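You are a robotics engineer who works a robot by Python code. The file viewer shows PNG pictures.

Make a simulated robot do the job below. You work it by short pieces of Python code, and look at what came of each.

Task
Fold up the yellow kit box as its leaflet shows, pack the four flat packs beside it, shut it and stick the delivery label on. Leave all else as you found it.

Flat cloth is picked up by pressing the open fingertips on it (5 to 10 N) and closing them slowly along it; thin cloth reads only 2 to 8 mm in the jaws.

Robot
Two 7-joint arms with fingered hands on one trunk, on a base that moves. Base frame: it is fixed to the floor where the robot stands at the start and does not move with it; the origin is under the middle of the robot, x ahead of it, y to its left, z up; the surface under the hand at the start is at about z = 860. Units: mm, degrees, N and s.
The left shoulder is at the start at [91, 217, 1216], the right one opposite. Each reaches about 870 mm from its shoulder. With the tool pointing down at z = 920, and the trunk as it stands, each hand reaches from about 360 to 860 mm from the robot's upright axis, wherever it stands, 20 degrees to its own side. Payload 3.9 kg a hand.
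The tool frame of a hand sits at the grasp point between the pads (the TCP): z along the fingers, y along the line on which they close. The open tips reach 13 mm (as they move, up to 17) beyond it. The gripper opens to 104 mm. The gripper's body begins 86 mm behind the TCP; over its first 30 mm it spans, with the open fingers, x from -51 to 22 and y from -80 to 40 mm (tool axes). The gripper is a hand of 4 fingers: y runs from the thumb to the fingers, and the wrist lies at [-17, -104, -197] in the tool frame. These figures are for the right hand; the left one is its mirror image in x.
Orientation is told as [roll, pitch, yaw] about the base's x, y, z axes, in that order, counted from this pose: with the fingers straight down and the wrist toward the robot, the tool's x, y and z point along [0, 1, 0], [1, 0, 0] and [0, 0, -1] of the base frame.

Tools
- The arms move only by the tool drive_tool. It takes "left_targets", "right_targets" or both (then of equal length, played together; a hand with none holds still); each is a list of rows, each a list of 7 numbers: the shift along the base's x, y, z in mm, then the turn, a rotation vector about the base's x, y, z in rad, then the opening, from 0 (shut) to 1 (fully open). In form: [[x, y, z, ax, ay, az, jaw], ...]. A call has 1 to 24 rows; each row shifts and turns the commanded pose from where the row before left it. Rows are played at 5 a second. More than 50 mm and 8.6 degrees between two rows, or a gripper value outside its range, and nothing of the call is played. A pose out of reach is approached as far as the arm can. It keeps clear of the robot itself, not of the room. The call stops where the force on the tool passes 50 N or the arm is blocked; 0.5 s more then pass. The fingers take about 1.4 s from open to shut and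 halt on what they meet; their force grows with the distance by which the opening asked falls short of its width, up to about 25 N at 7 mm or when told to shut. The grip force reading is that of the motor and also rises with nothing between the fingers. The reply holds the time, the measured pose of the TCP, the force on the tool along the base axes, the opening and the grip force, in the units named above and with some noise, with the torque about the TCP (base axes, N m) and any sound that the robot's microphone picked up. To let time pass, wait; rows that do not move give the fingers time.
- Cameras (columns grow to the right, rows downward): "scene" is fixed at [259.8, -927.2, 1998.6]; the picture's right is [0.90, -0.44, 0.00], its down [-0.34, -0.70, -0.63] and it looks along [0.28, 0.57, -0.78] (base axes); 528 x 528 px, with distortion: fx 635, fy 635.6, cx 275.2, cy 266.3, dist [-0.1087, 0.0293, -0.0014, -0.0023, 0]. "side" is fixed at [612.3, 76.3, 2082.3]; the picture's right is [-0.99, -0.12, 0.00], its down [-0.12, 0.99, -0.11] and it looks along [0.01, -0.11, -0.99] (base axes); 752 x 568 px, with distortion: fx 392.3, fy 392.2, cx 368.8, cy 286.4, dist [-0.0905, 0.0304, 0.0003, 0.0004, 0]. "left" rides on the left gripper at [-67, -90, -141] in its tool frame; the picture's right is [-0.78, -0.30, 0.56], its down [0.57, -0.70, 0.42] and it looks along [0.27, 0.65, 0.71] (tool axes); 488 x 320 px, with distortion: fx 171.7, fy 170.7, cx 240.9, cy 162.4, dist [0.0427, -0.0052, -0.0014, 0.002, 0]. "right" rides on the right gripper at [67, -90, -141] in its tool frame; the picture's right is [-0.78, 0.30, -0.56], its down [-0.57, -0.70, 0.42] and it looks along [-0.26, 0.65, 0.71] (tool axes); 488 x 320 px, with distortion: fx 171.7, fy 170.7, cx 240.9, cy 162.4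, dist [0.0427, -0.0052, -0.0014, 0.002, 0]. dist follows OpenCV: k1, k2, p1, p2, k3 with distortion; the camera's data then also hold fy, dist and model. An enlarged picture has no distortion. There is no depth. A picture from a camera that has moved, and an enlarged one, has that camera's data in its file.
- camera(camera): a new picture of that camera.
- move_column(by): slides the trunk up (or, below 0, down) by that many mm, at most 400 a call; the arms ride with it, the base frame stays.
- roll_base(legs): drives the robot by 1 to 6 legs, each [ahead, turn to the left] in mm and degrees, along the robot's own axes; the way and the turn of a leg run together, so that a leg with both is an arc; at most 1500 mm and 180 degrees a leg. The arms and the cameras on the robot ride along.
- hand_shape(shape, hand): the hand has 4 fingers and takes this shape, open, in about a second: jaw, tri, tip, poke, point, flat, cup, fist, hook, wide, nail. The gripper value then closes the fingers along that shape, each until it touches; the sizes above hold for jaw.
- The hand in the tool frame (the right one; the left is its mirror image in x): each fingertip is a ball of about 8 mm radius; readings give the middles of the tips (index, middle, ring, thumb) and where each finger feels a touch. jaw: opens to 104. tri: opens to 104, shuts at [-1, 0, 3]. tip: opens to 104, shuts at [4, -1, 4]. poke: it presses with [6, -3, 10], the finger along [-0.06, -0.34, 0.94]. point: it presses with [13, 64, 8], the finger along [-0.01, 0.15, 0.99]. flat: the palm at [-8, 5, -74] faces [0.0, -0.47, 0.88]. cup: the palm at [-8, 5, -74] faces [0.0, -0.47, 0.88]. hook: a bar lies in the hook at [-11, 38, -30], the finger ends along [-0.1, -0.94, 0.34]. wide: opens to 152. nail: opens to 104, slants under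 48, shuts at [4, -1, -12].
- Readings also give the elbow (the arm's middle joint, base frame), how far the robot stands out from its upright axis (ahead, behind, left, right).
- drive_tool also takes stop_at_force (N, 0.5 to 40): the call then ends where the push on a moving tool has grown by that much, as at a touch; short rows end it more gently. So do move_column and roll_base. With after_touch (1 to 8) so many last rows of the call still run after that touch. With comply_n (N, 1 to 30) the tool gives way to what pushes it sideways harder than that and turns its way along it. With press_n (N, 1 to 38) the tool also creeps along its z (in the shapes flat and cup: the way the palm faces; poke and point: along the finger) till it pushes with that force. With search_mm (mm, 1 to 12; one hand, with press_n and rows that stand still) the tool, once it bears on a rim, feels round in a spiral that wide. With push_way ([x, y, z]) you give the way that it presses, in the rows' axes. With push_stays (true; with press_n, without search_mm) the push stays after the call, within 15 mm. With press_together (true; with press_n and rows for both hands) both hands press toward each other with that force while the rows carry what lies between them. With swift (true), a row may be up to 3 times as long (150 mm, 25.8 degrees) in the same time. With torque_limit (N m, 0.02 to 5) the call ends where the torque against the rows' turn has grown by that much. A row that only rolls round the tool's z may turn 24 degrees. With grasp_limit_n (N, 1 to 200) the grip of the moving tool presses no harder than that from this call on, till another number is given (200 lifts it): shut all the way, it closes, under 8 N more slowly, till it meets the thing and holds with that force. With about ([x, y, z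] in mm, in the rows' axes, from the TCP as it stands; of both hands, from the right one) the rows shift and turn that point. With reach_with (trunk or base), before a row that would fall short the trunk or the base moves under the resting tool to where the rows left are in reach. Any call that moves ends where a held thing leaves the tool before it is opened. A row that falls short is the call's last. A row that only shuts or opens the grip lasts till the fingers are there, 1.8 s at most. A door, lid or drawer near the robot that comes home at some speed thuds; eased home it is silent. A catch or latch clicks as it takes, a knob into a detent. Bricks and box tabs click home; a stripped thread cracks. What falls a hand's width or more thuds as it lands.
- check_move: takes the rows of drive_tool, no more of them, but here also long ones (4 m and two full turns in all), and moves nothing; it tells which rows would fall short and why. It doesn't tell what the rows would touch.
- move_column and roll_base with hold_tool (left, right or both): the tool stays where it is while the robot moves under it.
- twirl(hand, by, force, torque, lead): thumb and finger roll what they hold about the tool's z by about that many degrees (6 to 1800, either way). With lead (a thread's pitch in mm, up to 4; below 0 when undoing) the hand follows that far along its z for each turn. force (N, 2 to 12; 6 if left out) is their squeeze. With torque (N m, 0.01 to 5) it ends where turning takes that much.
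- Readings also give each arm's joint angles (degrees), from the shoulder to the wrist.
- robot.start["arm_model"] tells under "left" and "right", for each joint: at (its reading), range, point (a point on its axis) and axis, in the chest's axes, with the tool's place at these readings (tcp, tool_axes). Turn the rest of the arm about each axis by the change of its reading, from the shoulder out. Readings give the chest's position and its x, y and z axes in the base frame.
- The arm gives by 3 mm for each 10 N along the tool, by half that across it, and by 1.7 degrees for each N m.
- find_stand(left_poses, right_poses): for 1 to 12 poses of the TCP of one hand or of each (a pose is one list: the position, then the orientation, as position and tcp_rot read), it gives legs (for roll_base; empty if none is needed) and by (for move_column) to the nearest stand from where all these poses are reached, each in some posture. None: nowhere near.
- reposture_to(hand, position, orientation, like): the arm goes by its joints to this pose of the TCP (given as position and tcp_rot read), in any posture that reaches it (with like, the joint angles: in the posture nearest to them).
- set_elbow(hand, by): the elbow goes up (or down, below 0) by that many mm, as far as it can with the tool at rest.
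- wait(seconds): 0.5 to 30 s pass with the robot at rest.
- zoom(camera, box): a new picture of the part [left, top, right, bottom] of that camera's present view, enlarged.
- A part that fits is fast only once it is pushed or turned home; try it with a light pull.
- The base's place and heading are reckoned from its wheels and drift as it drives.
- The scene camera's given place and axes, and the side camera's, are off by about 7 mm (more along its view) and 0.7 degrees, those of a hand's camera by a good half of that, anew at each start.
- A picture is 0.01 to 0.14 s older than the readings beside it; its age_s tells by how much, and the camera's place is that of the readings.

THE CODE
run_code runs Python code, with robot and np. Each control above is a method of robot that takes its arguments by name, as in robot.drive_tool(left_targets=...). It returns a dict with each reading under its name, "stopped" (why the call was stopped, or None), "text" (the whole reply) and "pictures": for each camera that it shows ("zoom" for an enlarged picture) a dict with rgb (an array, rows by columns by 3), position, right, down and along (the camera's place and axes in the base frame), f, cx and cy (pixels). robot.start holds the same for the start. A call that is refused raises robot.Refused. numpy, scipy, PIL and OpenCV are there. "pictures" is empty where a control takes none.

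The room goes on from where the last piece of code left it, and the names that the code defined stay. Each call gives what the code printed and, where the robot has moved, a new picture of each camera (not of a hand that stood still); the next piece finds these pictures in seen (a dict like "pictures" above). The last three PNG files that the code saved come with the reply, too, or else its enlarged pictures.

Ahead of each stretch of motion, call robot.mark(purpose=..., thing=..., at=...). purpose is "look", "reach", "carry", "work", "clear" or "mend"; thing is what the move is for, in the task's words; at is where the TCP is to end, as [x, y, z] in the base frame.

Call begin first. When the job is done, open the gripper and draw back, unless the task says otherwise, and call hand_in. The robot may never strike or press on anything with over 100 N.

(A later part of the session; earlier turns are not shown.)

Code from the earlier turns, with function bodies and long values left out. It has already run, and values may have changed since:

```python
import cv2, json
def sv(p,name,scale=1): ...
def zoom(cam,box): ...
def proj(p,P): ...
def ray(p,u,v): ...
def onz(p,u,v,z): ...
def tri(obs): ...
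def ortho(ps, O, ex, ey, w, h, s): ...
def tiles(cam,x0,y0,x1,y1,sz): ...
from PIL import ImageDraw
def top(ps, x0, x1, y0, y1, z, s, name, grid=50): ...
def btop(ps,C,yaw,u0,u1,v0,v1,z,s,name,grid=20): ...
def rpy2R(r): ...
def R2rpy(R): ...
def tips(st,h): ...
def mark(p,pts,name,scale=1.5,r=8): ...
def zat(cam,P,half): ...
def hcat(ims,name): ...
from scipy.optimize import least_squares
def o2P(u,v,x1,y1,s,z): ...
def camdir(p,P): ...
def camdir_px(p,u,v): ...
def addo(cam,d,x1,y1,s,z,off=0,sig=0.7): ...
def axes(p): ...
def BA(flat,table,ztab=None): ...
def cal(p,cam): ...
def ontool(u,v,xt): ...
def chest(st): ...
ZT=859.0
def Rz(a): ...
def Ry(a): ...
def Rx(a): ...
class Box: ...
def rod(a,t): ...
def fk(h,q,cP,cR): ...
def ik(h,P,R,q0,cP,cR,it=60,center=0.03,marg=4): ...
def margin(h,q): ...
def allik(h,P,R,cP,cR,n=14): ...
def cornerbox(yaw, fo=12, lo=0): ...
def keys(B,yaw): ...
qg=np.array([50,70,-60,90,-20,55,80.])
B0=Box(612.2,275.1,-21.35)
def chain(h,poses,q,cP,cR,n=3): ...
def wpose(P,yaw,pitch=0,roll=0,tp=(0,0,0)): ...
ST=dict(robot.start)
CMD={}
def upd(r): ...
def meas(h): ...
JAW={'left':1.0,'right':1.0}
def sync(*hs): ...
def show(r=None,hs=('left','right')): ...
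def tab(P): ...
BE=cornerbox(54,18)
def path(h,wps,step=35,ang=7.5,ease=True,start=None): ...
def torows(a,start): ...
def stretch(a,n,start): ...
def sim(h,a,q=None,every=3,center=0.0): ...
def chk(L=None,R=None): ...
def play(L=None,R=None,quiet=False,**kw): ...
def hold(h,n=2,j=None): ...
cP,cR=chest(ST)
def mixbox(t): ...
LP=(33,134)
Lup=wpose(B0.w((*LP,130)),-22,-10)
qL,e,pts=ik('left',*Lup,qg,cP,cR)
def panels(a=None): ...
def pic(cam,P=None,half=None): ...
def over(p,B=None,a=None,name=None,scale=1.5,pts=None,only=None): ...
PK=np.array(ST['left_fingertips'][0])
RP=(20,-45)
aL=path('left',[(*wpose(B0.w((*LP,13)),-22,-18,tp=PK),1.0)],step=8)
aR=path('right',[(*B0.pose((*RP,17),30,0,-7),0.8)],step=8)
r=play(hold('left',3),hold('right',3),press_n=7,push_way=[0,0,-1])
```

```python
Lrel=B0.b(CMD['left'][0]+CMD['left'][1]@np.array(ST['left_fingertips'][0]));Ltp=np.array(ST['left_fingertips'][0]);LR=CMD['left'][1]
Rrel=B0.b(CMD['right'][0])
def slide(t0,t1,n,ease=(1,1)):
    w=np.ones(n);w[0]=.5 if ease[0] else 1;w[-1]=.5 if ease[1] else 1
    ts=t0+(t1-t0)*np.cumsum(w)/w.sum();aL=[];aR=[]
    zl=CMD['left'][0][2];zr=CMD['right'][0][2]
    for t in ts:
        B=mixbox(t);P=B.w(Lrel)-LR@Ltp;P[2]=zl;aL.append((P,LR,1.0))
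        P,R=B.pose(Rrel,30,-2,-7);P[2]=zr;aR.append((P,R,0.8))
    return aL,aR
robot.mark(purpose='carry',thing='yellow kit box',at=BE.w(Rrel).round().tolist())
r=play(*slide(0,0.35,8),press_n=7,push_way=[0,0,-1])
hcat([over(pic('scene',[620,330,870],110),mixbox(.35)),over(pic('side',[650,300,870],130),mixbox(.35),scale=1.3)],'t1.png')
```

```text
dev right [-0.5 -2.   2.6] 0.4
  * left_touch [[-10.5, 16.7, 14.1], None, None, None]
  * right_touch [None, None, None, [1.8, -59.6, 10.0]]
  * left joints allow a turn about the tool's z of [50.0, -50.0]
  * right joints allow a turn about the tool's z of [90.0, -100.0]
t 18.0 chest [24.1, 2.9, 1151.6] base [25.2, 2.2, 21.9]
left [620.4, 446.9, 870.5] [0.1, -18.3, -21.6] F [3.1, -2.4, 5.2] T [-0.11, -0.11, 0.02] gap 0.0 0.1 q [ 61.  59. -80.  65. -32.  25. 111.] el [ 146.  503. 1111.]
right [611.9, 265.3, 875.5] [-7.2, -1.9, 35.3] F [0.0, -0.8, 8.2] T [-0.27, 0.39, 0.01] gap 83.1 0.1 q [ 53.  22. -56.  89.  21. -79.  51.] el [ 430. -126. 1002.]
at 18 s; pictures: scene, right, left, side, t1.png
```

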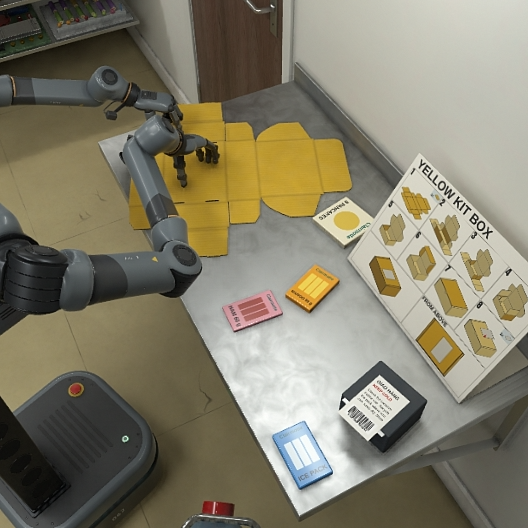

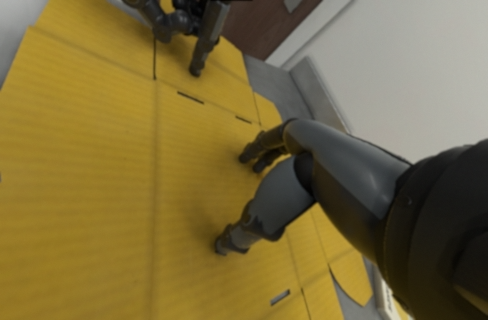

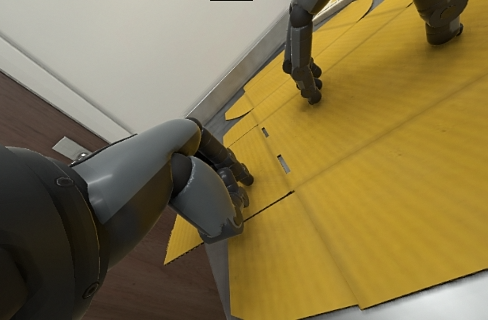

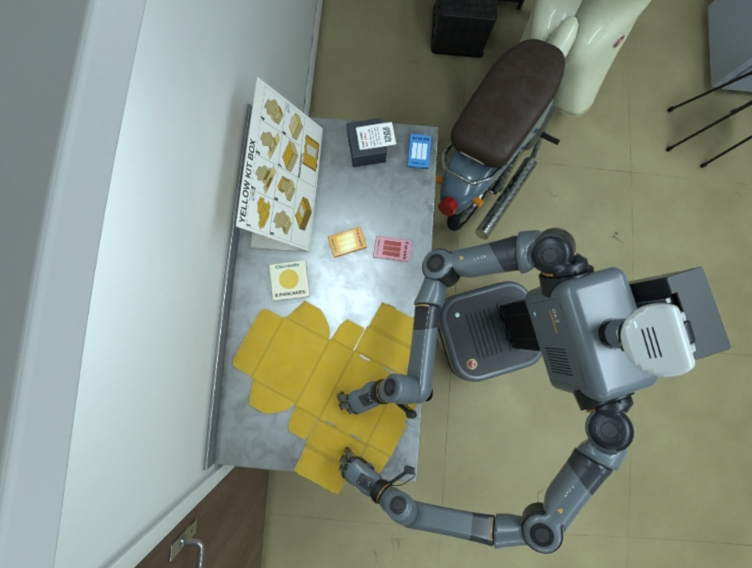

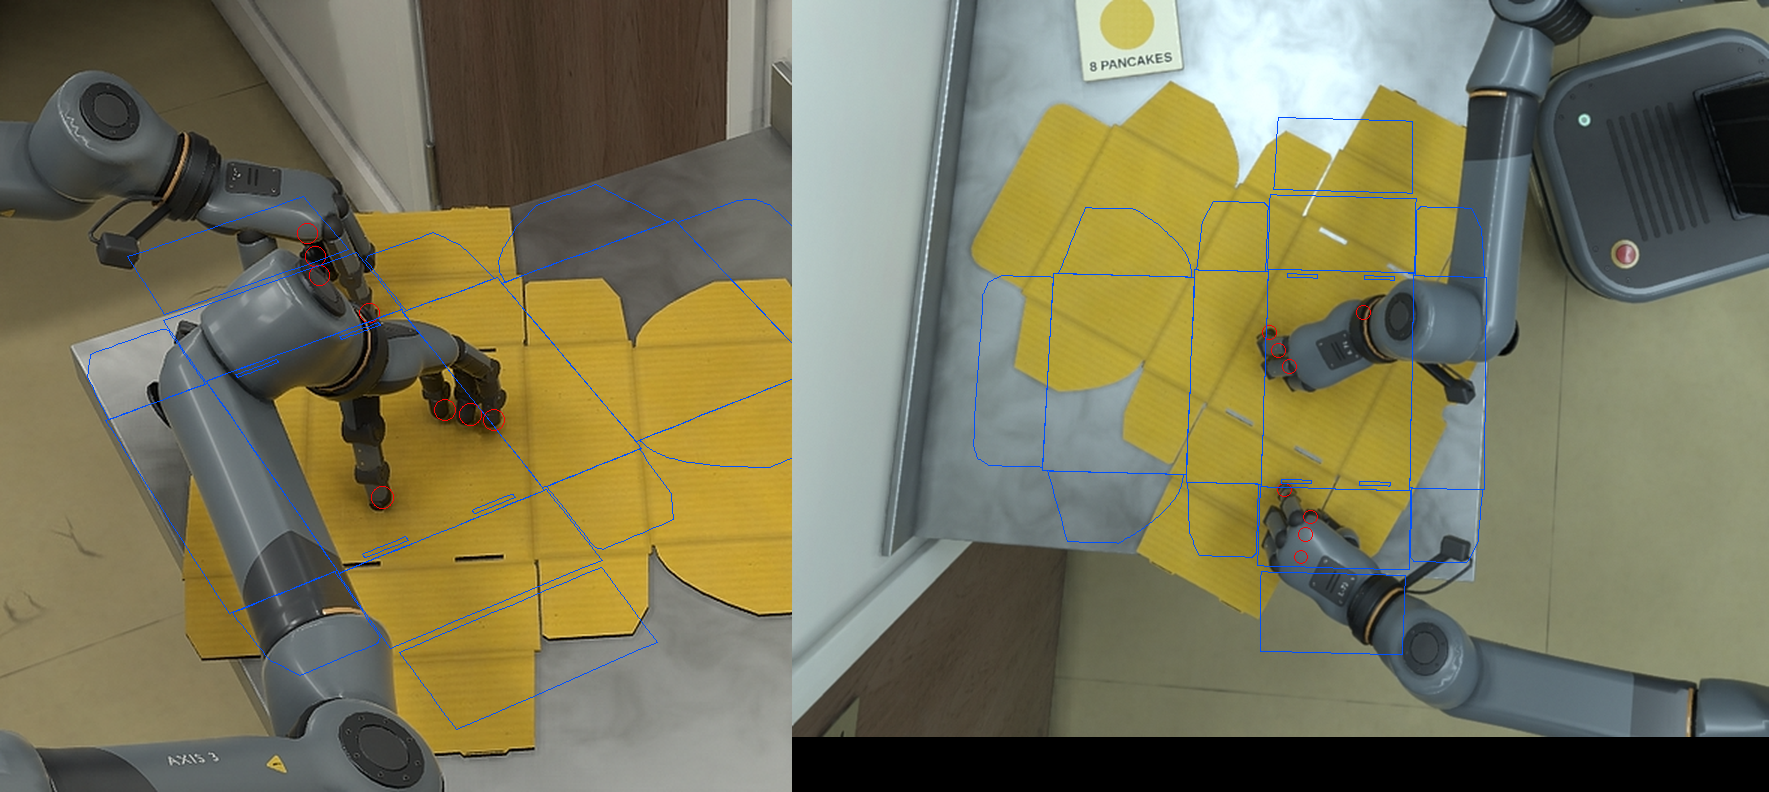

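```python
r=upd(robot.wait(seconds=0.5))
for k in r:
    if 'touch' in k or 'force' in k or 'fingertips' in k or 'torque' in k or 'position' in k: print(k,r[k])
print(B0.b(tips(ST,'left')),B0.b(tips(ST,'right')))
hcat([over(pic('right',tips(ST,'right')[3],35),scale=1.6),over(pic('right',tips(ST,'left')[0],35),scale=1.6)],'t1.png')
```

```text
left_position [620.7, 444.7, 872.6]
left_contact_force [3.2, -0.2, 5.8]
left_mean force [2.84, -1.54, 6.71]
left_torque [-0.12, -0.07, 0.02]
left_grasp_force 0.1
left_fingertips [[-7.0, 7.1, 4.7], [10.1, -4.5, -45.3], [29.3, -7.4, -54.2], [-7.0, -3.1, -40.0]]
left_touch [[-11.0, 10.1, 12.6], None, None, None]
right_position [612.5, 265.6, 875.2]
right_contact_force [-0.2, -1.8, 7.1]
right_mean force [-0.02, -0.42, 7.03]
right_torque [-0.21, 0.37, 0.05]
right_grasp_force 0.1
right_fingertips [[10.6, 49.7, 4.0], [-11.1, 49.7, 3.3], [-33.7, 48.4, 0.7], [-2.0, -52.1, 2.2]]
right_touch [None, None, None, [2.9, -59.2, 9.9]]
chest position [24.1, 2.3, 1151.6]
[[-45.6 154.   11.4]
 [-72.4 171.2  55.2]
 [-77.8 190.4  62.7]
 [-69.4 154.1  50.6]] [[ 22.9  38.4  12.6]
 [ 40.7  26.5  15.9]
 [ 58.3  13.   21.3]
 [-23.  -53.4  12.5]]
at 18 s; pictures: scene, side, t1.png
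```

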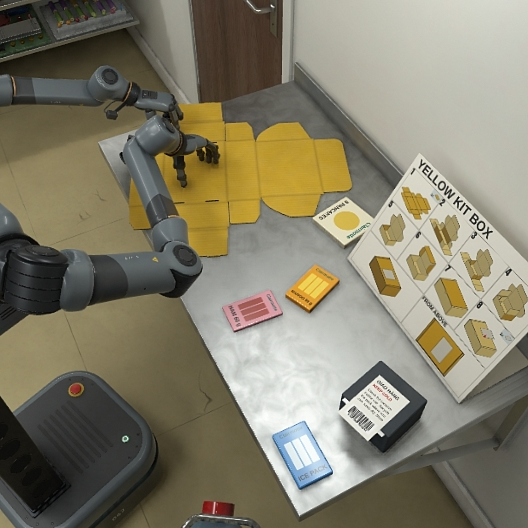

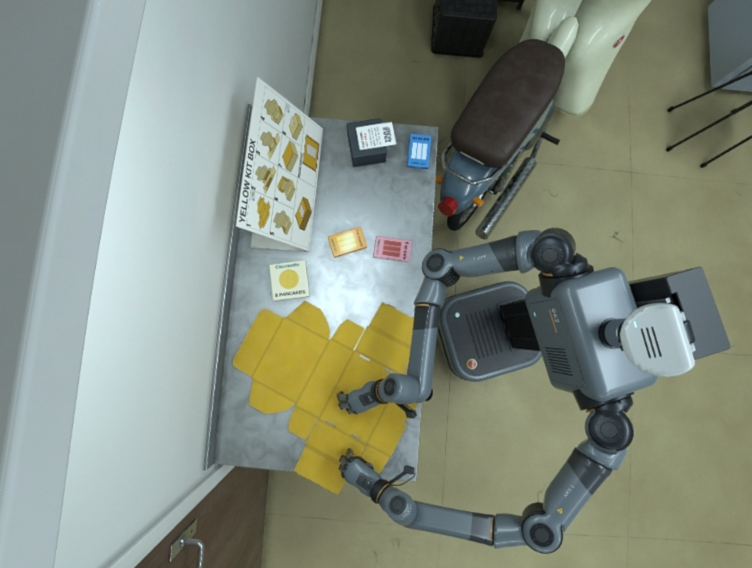

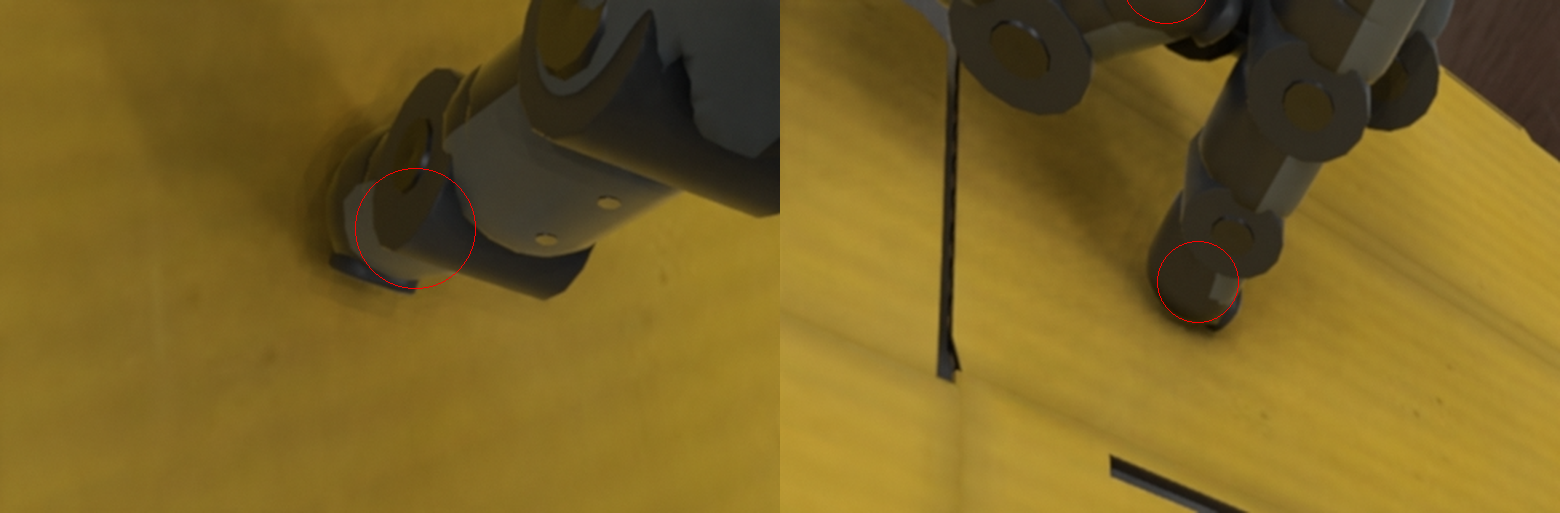

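```python
LP=(15,135);RP2=(0,-165)
FTL=np.array([11,105,-19.]);FTR=np.array([-11,105,-19.])
robot.mark(purpose='mend',thing='yellow kit box',at=wpose(B0.w((*LP,11)),-42,12,tp=FTL)[0].round().tolist())
pl=wpose(B0.w((*LP,50)),-42,12,tp=FTL);pr=wpose(B0.w((*RP2,55)),10,12,tp=FTR)
aL=path('left',[(CMD['left'][0]+[0,0,18],CMD['left'][1]),pl],step=25)
aR=path('right',[(CMD['right'][0]+[0,-5,20],CMD['right'][1]),(*pr,1.0)],step=35)
qL=sim('left',aL,every=9);qR=sim('right',aR,every=9)
sim('left',[(*wpose(mixbox(t).w((*LP,11)),-42+25*t,12,tp=FTL),1) for t in np.linspace(0,1,7)],qL,2)
sim('right',[(*wpose(mixbox(t).w((*RP2,11)),10+60*t,12,tp=FTR),1) for t in np.linspace(0,1,7)],qR,2)
```

```text
l 0 [620. 447. 883.] [ 63.  60. -80.  66. -32.  27. 112.] e 0 el [ 144.  501. 1119.] wr [ 478.  523. 1038.]
  l 6 [589. 459. 912.] [  84.   49. -100.   44.  -43.   63.  115.] e 0 el [ 219.  456. 1179.] wr [ 554.  512. 1126.]
  r 0 [612. 262. 891.] [ 53.  22. -55.  91.  22. -81.  51.] e 0 el [ 430. -126. 1008.] wr [ 517.  204. 1084.]
  r 8 [445. 114. 917.] [  41.   40.  -52.  136.   37. -113.   90.] e 0 el [ 418. -236.  997.] wr [ 388.   87. 1131.]
  l 0 [589. 459. 873.] [  81.   47. -100.   41.  -43.   60.  113.] e 0 el [ 223.  452. 1158.] wr [ 554.  512. 1087.]
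  l 2 [502. 494. 873.] [  80.   68. -101.   68.  -48.   51.  123.] e 0 el [ 135.  507. 1192.] wr [ 460.  542. 1087.]
  l 4 [416. 503. 873.] [  81.   86. -104.   88.  -54.   43.  133.] e 0 el [  51.  524. 1218.] wr [ 368.  545. 1087.]
  l 6 [342. 488. 873.] [  82.  101. -107.  105.  -64.   38.  146.] e 0 el [ -20.  517. 1237.] wr [ 288.  522. 1087.]
  r 0 [445. 114. 873.] [  38.   42.  -58.  134.   31. -107.   90.] e 0 el [ 408. -249.  988.] wr [ 388.   87. 1087.]
  r 2 [504. 100. 873.] [ 38.  51. -52. 129.  40. -89.  65.] e 0 el [ 413. -286. 1020.] wr [ 459.   55. 1087.]
  r 4 [572. 123. 873.] [ 46.  50. -51. 114.  53. -77.  37.] e 0 el [ 434. -265. 1040.] wr [ 545.   65. 1087.]
  r 6 [634. 182. 873.] [ 58.  39. -54.  88.  66. -71.   6.] e 0 el [ 459. -189. 1060.] wr [ 629.  119. 1087.]
at 18 s; pictures: none, as the robot has not moved
```

```python
pl=wpose(B0.w((*LP,50)),-42,10,tp=FTL);pr=wpose(B0.w((*RP2,52)),24,8,tp=FTR)
aL=path('left',[(CMD['left'][0]+[0,0,18],CMD['left'][1]),pl],step=25)
aR=path('right',[(CMD['right'][0]+[0,-5,20],CMD['right'][1]),(*pr,1.0)],step=35)
r=play(aL,aR)
if not r['stopped']:
    upd(robot.hand_shape(shape='flat',hand='left'));r=upd(robot.hand_shape(shape='flat',hand='right'));JAW.update(left=1.0,right=1.0)
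    print(ST['left_fingertips'],ST['right_fingertips']);print(B0.b(tips(ST,'left')),B0.b(tips(ST,'right')))
    hcat([over(pic('scene',[600,270,900],70),B0),over(pic('side',[600,300,900],90),B0,scale=1.3)],'t1.png')
```

```text
* left joints allow a turn about the tool's z of [20.0, -40.0]
  * right joints allow a turn about the tool's z of [80.0, -260.0]
t 21.0 chest [24.5, 5.6, 1151.9] base [25.2, 2.2, 21.9]
left [589.6, 458.7, 905.8] [0.5, 10.1, -41.7] F [0.4, 0.3, -0.1] T [0.0, 0.0, 0.02] gap 0.0 0.0 q [ 83.  51. -98.  46. -43.  60. 115.] el [ 212.  465. 1175.]
right [451.7, 89.6, 904.8] [-0.3, 7.6, 23.9] F [-0.4, 0.0, 0.0] T [0.01, 0.01, 0.01] gap 96.6 0.0 q [  26.   39.  -45.  140.   23. -107.   65.] el [ 367. -265.  951.]
[[-15.8, 95.8, -24.0], [10.7, 105.8, -18.3], [39.5, 96.5, -22.8], [-40.9, 56.1, -46.0]] [[16.3, 91.7, -18.6], [-11.8, 102.3, -13.7], [-37.6, 92.5, -19.5], [50.3, 50.2, -44.4]]
[[ -2.1 112.6  53. ]
 [ 15.5 134.4  45.8]
 [ 17.7 164.3  52.1]
 [-44.  101.2  81.3]] [[ -27.8 -153.5   51.5]
 [  -0.9 -166.3   45.4]
 [  11.2 -190.8   52.6]
 [ -78.5 -156.2   82.6]]
at 23 s; pictures: scene, right, left, side, t1.png
```

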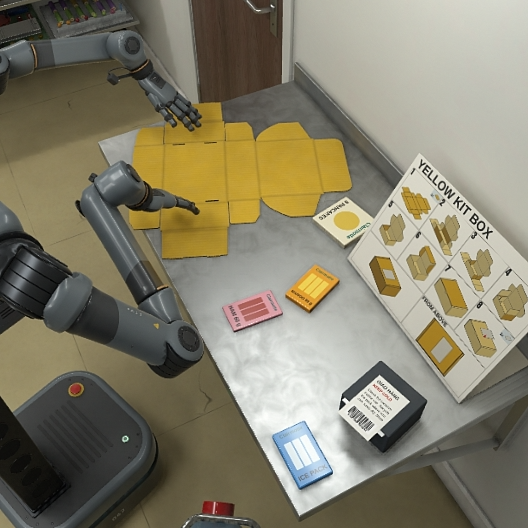

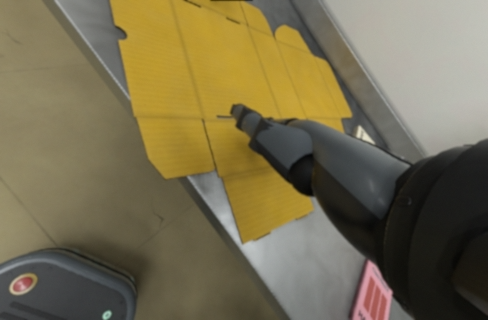

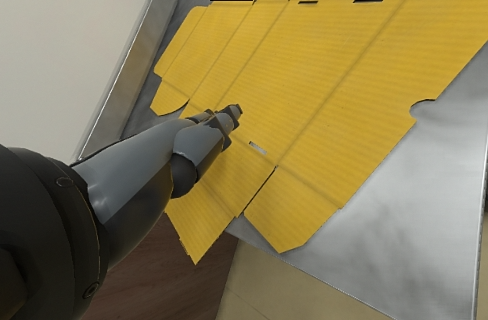

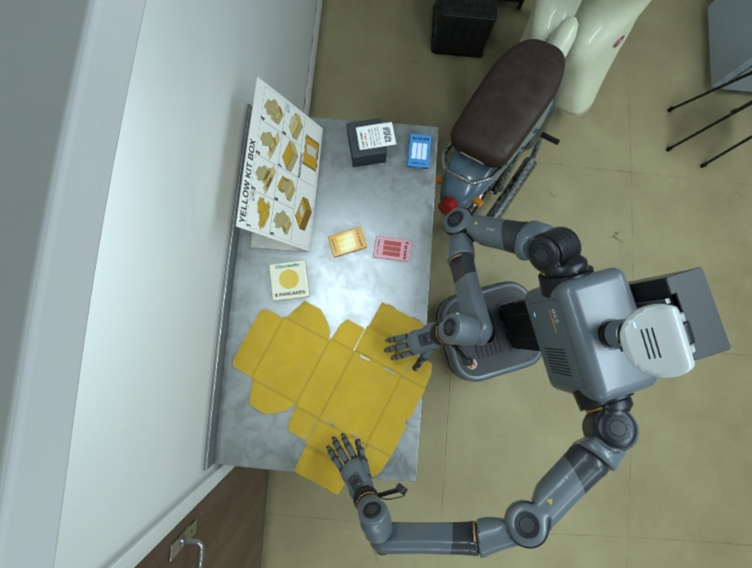

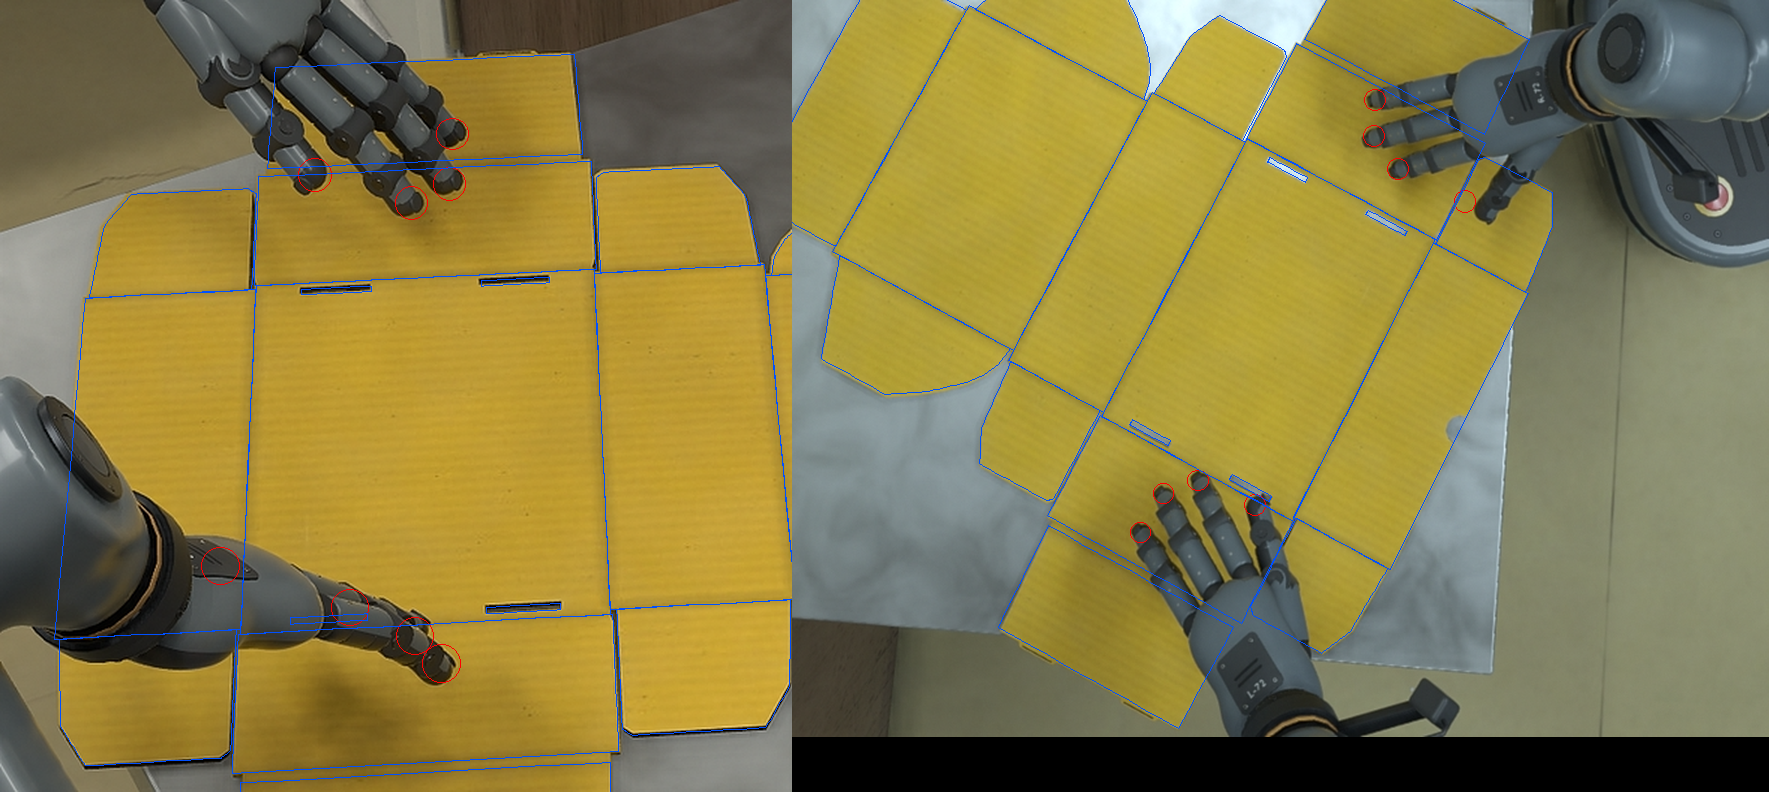

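```python
r=upd(robot.set_elbow(hand='right',by=80));show(r,('right',));sync('right')
FTL=np.array([10.7,105.8,-18.3]);FTR=np.array([-11.8,104,-16.])
aL=path('left',[wpose(B0.w((*LP,9)),-42,10,tp=FTL)],step=14);aR=path('right',[wpose(B0.w((*RP2,9)),24,8,tp=FTR)],step=14)
play(aL,aR,quiet=True)
r=play(hold('left',5),hold('right',5),press_n=5,push_way=[0,0,-1])
print(B0.b(tips(ST,'left')),B0.b(tips(ST,'right')))
Lrel=B0.b(CMD['left'][0]+CMD['left'][1]@FTL);Rrel=B0.b(CMD['right'][0]+CMD['right'][1]@FTR);print(Lrel,Rrel)
def slide(t0,t1,n,ease=(1,1)):
    w=np.ones(n);w[0]=.5 if ease[0] else 1;w[-1]=.5 if ease[1] else 1
    ts=t0+(t1-t0)*np.cumsum(w)/w.sum();aL=[];aR=[]
    zl=CMD['left'][0][2];zr=CMD['right'][0][2]
    for t in ts:
        B=mixbox(t);P,R=wpose(B.w(Lrel),-42+16*t,10,tp=FTL);P[2]=zl;aL.append((P,R,1.0))
        P,R=wpose(B.w(Rrel),24+52*t,8,tp=FTR);P[2]=zr;aR.append((P,R,1.0))
    return aL,aR
robot.mark(purpose='carry',thing='yellow kit box',at=slide(0,1,3)[1][-1][0].round().tolist())
r=play(*slide(0,0.2,5),press_n=5,push_way=[0,0,-1])
hcat([over(pic('scene',[620,330,870],110),mixbox(.2)),over(pic('side',[650,300,870],130),mixbox(.2),scale=1.3)],'t1.png')
```

```text
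t 24.4 chest [24.4, 5.4, 1151.8] base [25.2, 2.2, 21.9]
right [451.5, 89.1, 904.6] [-0.3, 7.9, 23.9] F [0.6, 0.5, -0.4] T [0.0, 0.0, 0.01] gap 0.1 0.1 q [ 39.  54. -55. 143.  35. -97.  79.] el [ 412. -293. 1033.]
  dev right [-3.6  0.5  1.4] 0.1
  dev right [-1.2 -0.4 -4. ] 0.6
  * left_mean force [-0.1, 0.52, 4.55]
  * left_touch [None, [10.9, 106.7, -13.0], None, None]
  * right_mean force [-0.51, -0.3, 2.25]
  * right_touch [None, [-11.0, 107.5, -15.4], None, None]
  * left joints allow a turn about the tool's z of [20.0, -40.0]
  * right joints allow a turn about the tool's z of [80.0, -260.0]
t 27.0 chest [23.8, 3.4, 1153.4] base [25.2, 2.2, 21.9]
left [589.0, 459.3, 866.6] [0.5, 8.7, -41.5] F [0.3, 0.8, 5.4] T [-0.33, -0.48, 0.0] gap 96.3 0.0 q [ 78.  49. -97.  45. -42.  57. 112.] el [ 216.  463. 1154.]
right [450.0, 89.0, 862.6] [0.1, 7.4, 24.1] F [-1.2, -0.1, 3.1] T [0.1, -0.3, -0.02] gap 0.1 0.0 q [ 35.  54. -60. 140.  27. -92.  79.] el [ 402. -304. 1018.]
[[ -1.9 114.2  16.7]
 [ 15.6 136.7   9.8]
 [ 17.7 165.9  15.9]
 [-44.4 102.9  44.2]] [[ -27.8 -153.2   13.1]
 [   0.2 -163.3   10.5]
 [  13.7 -188.4   13.5]
 [ -70.  -158.8   42.4]]
[ 15.5 135.2   5.7] [  -0.9 -165.8    4.1]
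  * left_touch [None, [10.7, 110.3, -19.3], None, None]
  * right_touch [None, [-11.0, 106.4, -12.9], None, None]
  * left joints allow a turn about the tool's z of [30.0, -30.0]
  * right joints allow a turn about the tool's z of [90.0, -240.0]
t 28.5 chest [24.1, 2.7, 1152.5] base [25.2, 2.2, 21.9]
left [538.5, 486.4, 862.3] [0.3, 9.2, -38.5] F [1.1, -0.8, 4.9] T [-0.26, -0.45, 0.04] gap 96.3 0.1 q [ 77.  61. -97.  58. -45.  52. 115.] el [ 166.  498. 1168.]
right [487.4, 81.7, 862.5] [0.1, 6.8, 34.6] F [-1.9, -0.5, 3.6] T [0.18, -0.36, -0.01] gap 0.1 0.1 q [ 35.  60. -56. 137.  34. -80.  65.] el [ 396. -326. 1036.]
at 28 s; pictures: scene, right, left, side, t1.png
```

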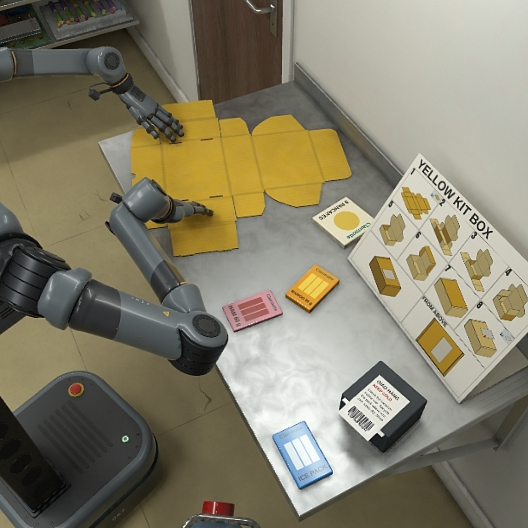

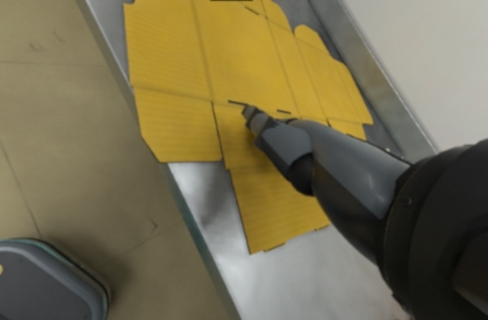

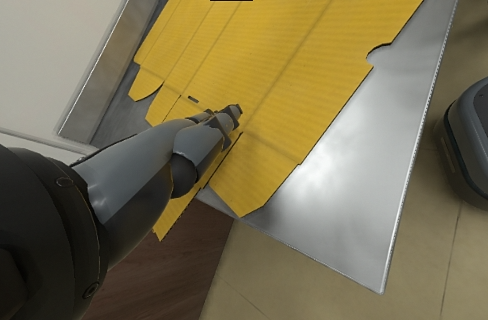

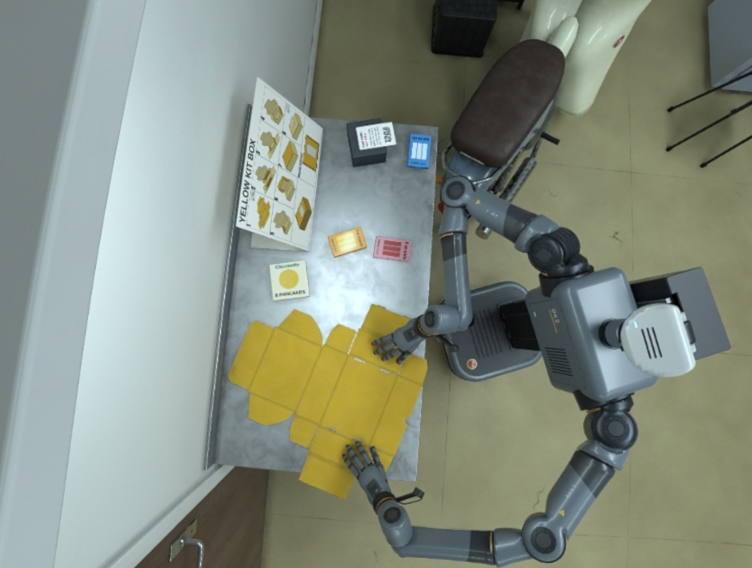

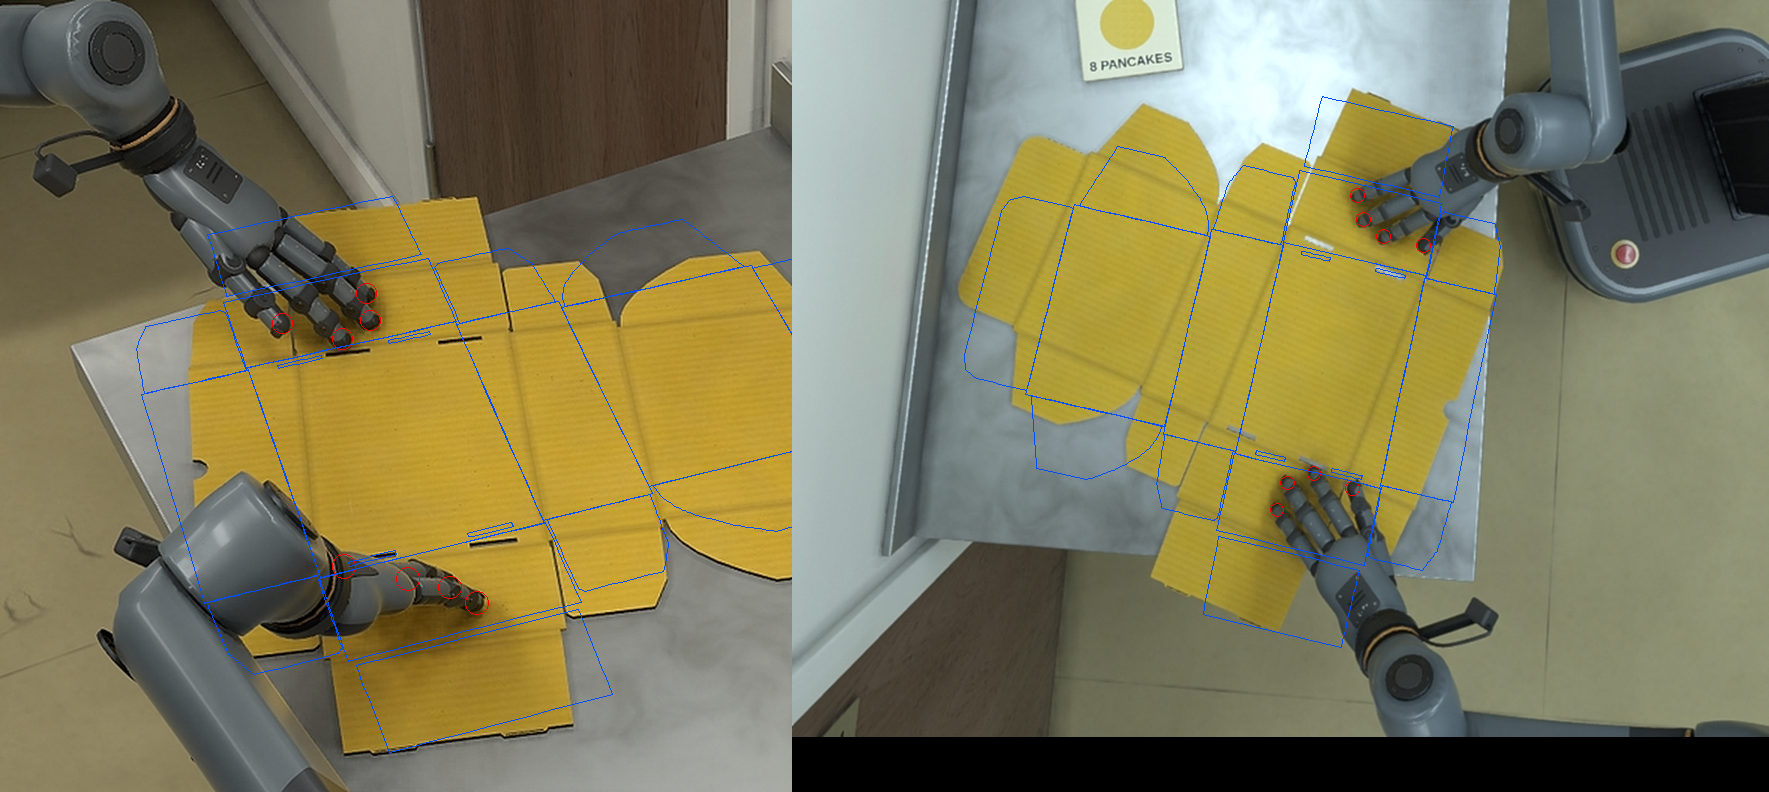

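```python
for h in('left','right'): print(ST[h+'_fingertips'],ST[h+'_touch'],ST[h+'_contact_force'],ST[h+'_torque'])
from scipy.ndimage import distance_transform_edt as edt, map_coordinates as mc
def yel(p):
    im=np.asarray(p['rgb']).astype(np.uint8);hsv=cv2.cvtColor(cv2.GaussianBlur(im,(3,3),0),cv2.COLOR_RGB2HSV)
    return (hsv[...,0]>15)&(hsv[...,0]<33)&(hsv[...,1]>125)&(hsv[...,2]>60)
FREE={'f':[2],'tuck':[1,2,3,4,5,6,7],'efl':[1,2,3,4],'efr':[1,2,3,4],'ebl':[1,2,3,4],'ebr':[1,2,3,4],'dl':[2,3,4,5,6],'dr':[2,3,4,5,6],'il':[1,3],'ir':[1,3]}
def edgepts(a,free):
    pn=panels(a);o=[]
    for n,es in free.items():
        for i in es:
            A,Bq=pn[n][i],pn[n][(i+1)%len(pn[n])];k=max(2,int(np.linalg.norm(A-Bq)/6));o+=list(np.linspace(A,Bq,k+2)[1:-1])
    return np.array(o)
def sdf(p):
    m=yel(p);return (edt(~m)-edt(m))/p['f']
def fitbox(ps,B,a=None,free=FREE,keys=(),fix=False):
    a=dict(a or {});D=[sdf(p) for p in ps]
    def unpack(x): return (B if fix else Box(*x[:3])),{**a,**dict(zip(keys,x[3:]))}
    def res(x):
        Bx,aa=unpack(x);W=Bx.w(edgepts0(aa));r=[]
        for p,d in zip(ps,D):
            uv=proj(p,W);r.append(mc(d,[uv[:,1],uv[:,0]],order=1,mode='nearest')*np.linalg.norm(W-p['position'],axis=1))
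        return np.concatenate(r)
    pn0=panels(a);cnt={(n,i):max(2,int(np.linalg.norm(pn0[n][i]-pn0[n][(i+1)%len(pn0[n])])/6)) for n,es in free.items() for i in es}
    def edgepts0(aa):
        pn=panels(aa);return np.concatenate([np.linspace(pn[n][i],pn[n][(i+1)%len(pn[n])],k+2)[1:-1] for (n,i),k in cnt.items()])
    x=np.r_[B.c[:2],B.yaw,[a.get(k,0) for k in keys]]
    for fs in (10,3,1): x=least_squares(res,x,loss='cauchy',f_scale=fs,diff_step=None,x_scale=np.r_[1,1,.3,np.ones(len(keys))*.7],jac=lambda x:np.array([(res(x+e)-res(x-e))/(2*e.sum()) for e in np.diag(np.r_[.5,.5,.15,np.ones(len(keys))*.4])]).T,max_nfev=25).x
    r=res(x);print('fit',x.round(2).tolist(),'inliers',(np.abs(r)<1.5).mean().round(2));return unpack(x)
psd=pic('side',[680,280,870],135);psc=pic('scene',[680,280,870],130)
B,_=fitbox([psd,psc],Box(622,285,-16))
hcat([over(psc,B,scale=1.2),over(psd,B,scale=1.1)],'t1.png')
print(B.b(tips(ST,'left')),B.b(tips(ST,'right')))
```

```text
[[-17.1, 95.6, -24.1], [11.1, 109.0, -23.9], [38.7, 96.9, -24.2], [-40.9, 56.1, -46.0]] [None, [10.7, 110.3, -19.3], None, None] [1.1, -0.8, 4.9] [-0.26, -0.45, 0.04]
[[16.0, 93.4, -21.7], [-11.0, 104.7, -18.6], [-38.3, 97.3, -22.7], [42.2, 56.3, -46.4]] [None, [-11.0, 106.4, -12.9], None, None] [-1.9, -0.5, 3.6] [0.18, -0.36, -0.01]
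fit [616.26, 285.01, -16.11] inliers 0.41
[[-46.3 118.6  11.7]
 [-23.4 139.6   9.5]
 [-23.8 169.7  11.9]
 [-88.3 110.   39.5]] [[ -19.4 -147.2   14. ]
 [   8.4 -155.9    9.6]
 [  25.2 -178.5   14.5]
 [ -61.1 -156.9   43. ]]
at 28 s; pictures: t1.png
```

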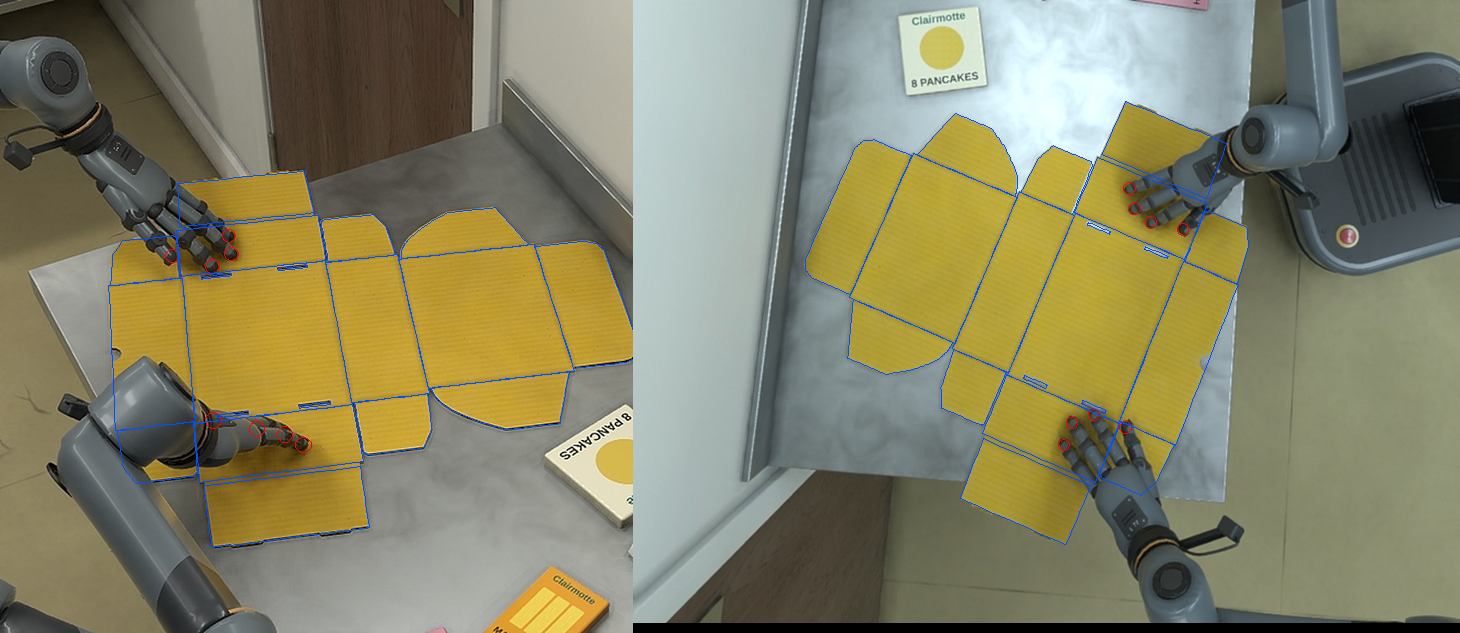

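```python
B1=B;BE=cornerbox(54,18)
Rr_=Rz(BE.yaw-B1.yaw)[:2,:2];ICR=np.linalg.solve(np.eye(2)-Rr_,BE.c[:2]-Rr_@B1.c[:2]);ICR3=np.r_[ICR,ZT];print(ICR,B1.b(ICR3))
def turned(B,a,c=None):
    c=ICR if c is None else c
    return Box(*(c+Rz(a)[:2,:2]@(B.c[:2]-c)),B.yaw+a)
FIR=np.array([16.,93,-21])
PU=(120,-210)
pl=wpose(ICR3+[0,0,10],-38,16,tp=FTL);pr=wpose(B1.w((*PU,8)),55,3,-14,tp=FIR)
up=lambda p,d:(p[0]+[0,0,d],p[1])
aL=path('left',[up(CMD['left'],28),up(pl,30),pl],step=[25,40,15])
aR=path('right',[up(CMD['right'],26),up(pr,28),pr],step=[25,40,15])
qL=sim('left',aL,every=5);qR=sim('right',aR,every=5)
sim('right',[(*wpose(turned(B1,a).w((120,-198,8)),55,3,-14,tp=FIR),1) for a in np.linspace(0,72,7)],qR,2)
print(B1.b(pr[0]+np.array(ST['right_fingertips'])@pr[1].T))
```

```text
[517.2 281.3] [-94.1 -31.    0. ]
  l 0 [538. 487. 874.] [ 78.  61. -97.  58. -45.  55. 115.] e 0 el [ 166.  493. 1173.] wr [ 495.  543. 1085.]
  l 5 [454. 375. 908.] [  91.   75. -104.   95.  -61.   48.  144.] e 0 el [ 110.  509. 1236.] wr [ 422.  421. 1124.]
  l 10 [427. 339. 881.] [  92.   74. -107.  102.  -69.   44.  154.] e 0 el [ 114.  507. 1238.] wr [ 400.  380. 1098.]
  r 0 [488.  82. 875.] [ 37.  60. -55. 137.  37. -82.  65.] e 0 el [ 405. -322. 1043.] wr [ 434.   25. 1084.]
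  r 5 [598.  -7. 886.] [ 33.  78. -47. 129.  48. -61.  36.] e 0 el [ 378. -382. 1108.] wr [ 527.  -64. 1089.]
  r 10 [636. -39. 855.] [ 30.  79. -48. 123.  46. -50.  23.] e 0 el [ 369. -390. 1108.] wr [ 557.  -98. 1055.]
  r 0 [640. -27. 855.] [ 31.  77. -49. 121.  46. -52.  23.] e 0 el [ 376. -382. 1100.] wr [ 560.  -86. 1055.]
  r 2 [715.  57. 855.] [ 47.  57. -54.  99.  48. -57.  16.] e 0 el [ 433. -289. 1064.] wr [ 636.   -2. 1055.]
  r 4 [750. 164. 855.] [ 60.  37. -59.  75.  48. -57.  14.] e 0 el [ 459. -176. 1061.] wr [ 671.  105. 1055.]
  r 6 [739. 276. 855.] [ 71.  16. -64.  50.  49. -54.  14.] e 0 el [ 443.  -59. 1077.] wr [ 659.  217. 1055.]
[[ 120.  -209.5    8.7]
 [ 149.2 -207.4   11.6]
 [ 171.1 -222.1   22.5]
 [  78.6 -233.5   28.2]]
at 28 s; pictures: none, as the robot has not moved
```

```python
pl=wpose(ICR3+[0,0,8],-52,16,tp=FTL);pr=wpose(B1.w((120,-208,6)),55,3,-14,tp=FIR)
robot.mark(purpose='reach',thing='yellow kit box',at=pr[0].round().tolist())
aL=path('left',[up(CMD['left'],28),up(pl,30),pl],step=[25,40,15])
aR=path('right',[up(CMD['right'],26),up(pr,28),pr],step=[25,40,15])
play(aL,aR,quiet=True)
play(hold('left',3),hold('right',3),press_n=4,push_way=[0,0,-1])
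print(B1.b(tips(ST,'left')),B1.b(tips(ST,'right')))
def push(a0,a1,n,B=B1,pu=(120,-194)):
    w=np.ones(n);w[0]=w[-1]=.5;aR=[];zr=CMD['right'][0][2]
    for a in a0+(a1-a0)*np.cumsum(w)/w.sum():
        P,R=wpose(turned(B,a).w((*pu,0)),55,3,-14,tp=FIR);P[2]=zr;aR.append((P,R,1.0))
    return hold('left',n),aR
robot.mark(purpose='carry',thing='yellow kit box',at=push(0,70,3)[1][-1][0].round().tolist())
play(*push(0,15,6),press_n=4,push_way=[0,0,-1])
psd=pic('side',[680,280,870],135);psc=pic('scene',[680,280,870],130)
B,_=fitbox([psd,psc],turned(B1,13))
hcat([over(psc,B,scale=1.2),over(psd,B,scale=1.1)],'t1.png')
print(B.b(tips(ST,'left')),B.b(tips(ST,'right')),B.b(ICR3))
```

```text
* left_mean force [-0.12, 0.49, 1.14]
  * left_touch [None, [10.7, 108.2, -16.4], None, None]
  * right_mean force [-0.19, -0.36, 1.91]
  * right_touch [None, [-10.0, 106.2, -12.0], None, None]
  * left joints allow a turn about the tool's z of [320.0, -20.0]
  * right joints allow a turn about the tool's z of [90.0, -200.0]
t 32.5 chest [25.1, 4.4, 1151.3] base [25.2, 2.2, 21.9]
left [443.1, 359.4, 877.8] [0.4, 15.7, -51.8] F [0.7, 0.2, 0.5] T [-0.07, -0.06, 0.02] gap 96.3 0.0 q [  88.   72. -103.   95.  -61.   49.  132.] el [ 123.  510. 1220.]
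right [635.8, -37.0, 850.7] [-13.9, 2.7, 54.9] F [-1.0, 0.3, 1.3] T [0.14, -0.07, -0.03] gap 96.0 0.1 q [ 30.  80. -49. 123.  46. -49.  24.] el [ 369. -389. 1108.]
[[-117.1  -48.1   16. ]
 [ -92.3  -30.7   10.7]
 [ -83.3   -3.2   14.9]
 [-157.1  -48.8   47.6]] [[ 118.  -203.8    9.3]
 [ 148.1 -206.     7.2]
 [ 170.8 -221.5   20. ]
 [  77.7 -232.3   23.9]]
  * left_touch [None, [10.8, 106.4, -14.5], None, None]
  * right_touch [[19.0, 99.0, -20.2], None, None, None]
  * left joints allow a turn about the tool's z of [320.0, -20.0]
  * right joints allow a turn about the tool's z of [190.0, -180.0]
t 34.1 chest [23.8, 3.8, 1150.4] base [25.2, 2.2, 21.9]
left [443.3, 358.9, 877.9] [0.6, 15.1, -51.6] F [-0.7, 1.0, 3.2] T [-0.28, -0.32, 0.04] gap 96.3 0.1 q [  87.   72. -103.   95.  -61.   48.  132.] el [ 123.  512. 1225.]
right [690.6, 25.3, 850.9] [-13.8, 2.4, 55.0] F [-1.3, -2.3, 3.5] T [0.38, -0.13, -0.07] gap 96.0 0.1 q [ 41.  64. -53. 107.  47. -54.  19.] el [ 415. -328. 1070.]
fit [611.38, 315.25, 0.73] inliers 0.42
[[-121.   -42.8   17.1]
 [ -94.1  -32.7   10.3]
 [ -75.7   -9.5   16.2]
 [-159.9  -31.8   48.3]] [[ 112.7 -200.1    7.7]
 [ 142.6 -208.2   10. ]
 [ 159.3 -230.2   20.6]
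 [  67.  -213.7   24.5]] [-94.6 -32.7   0. ]
at 34 s; pictures: scene, right, left, side, t1.png
```

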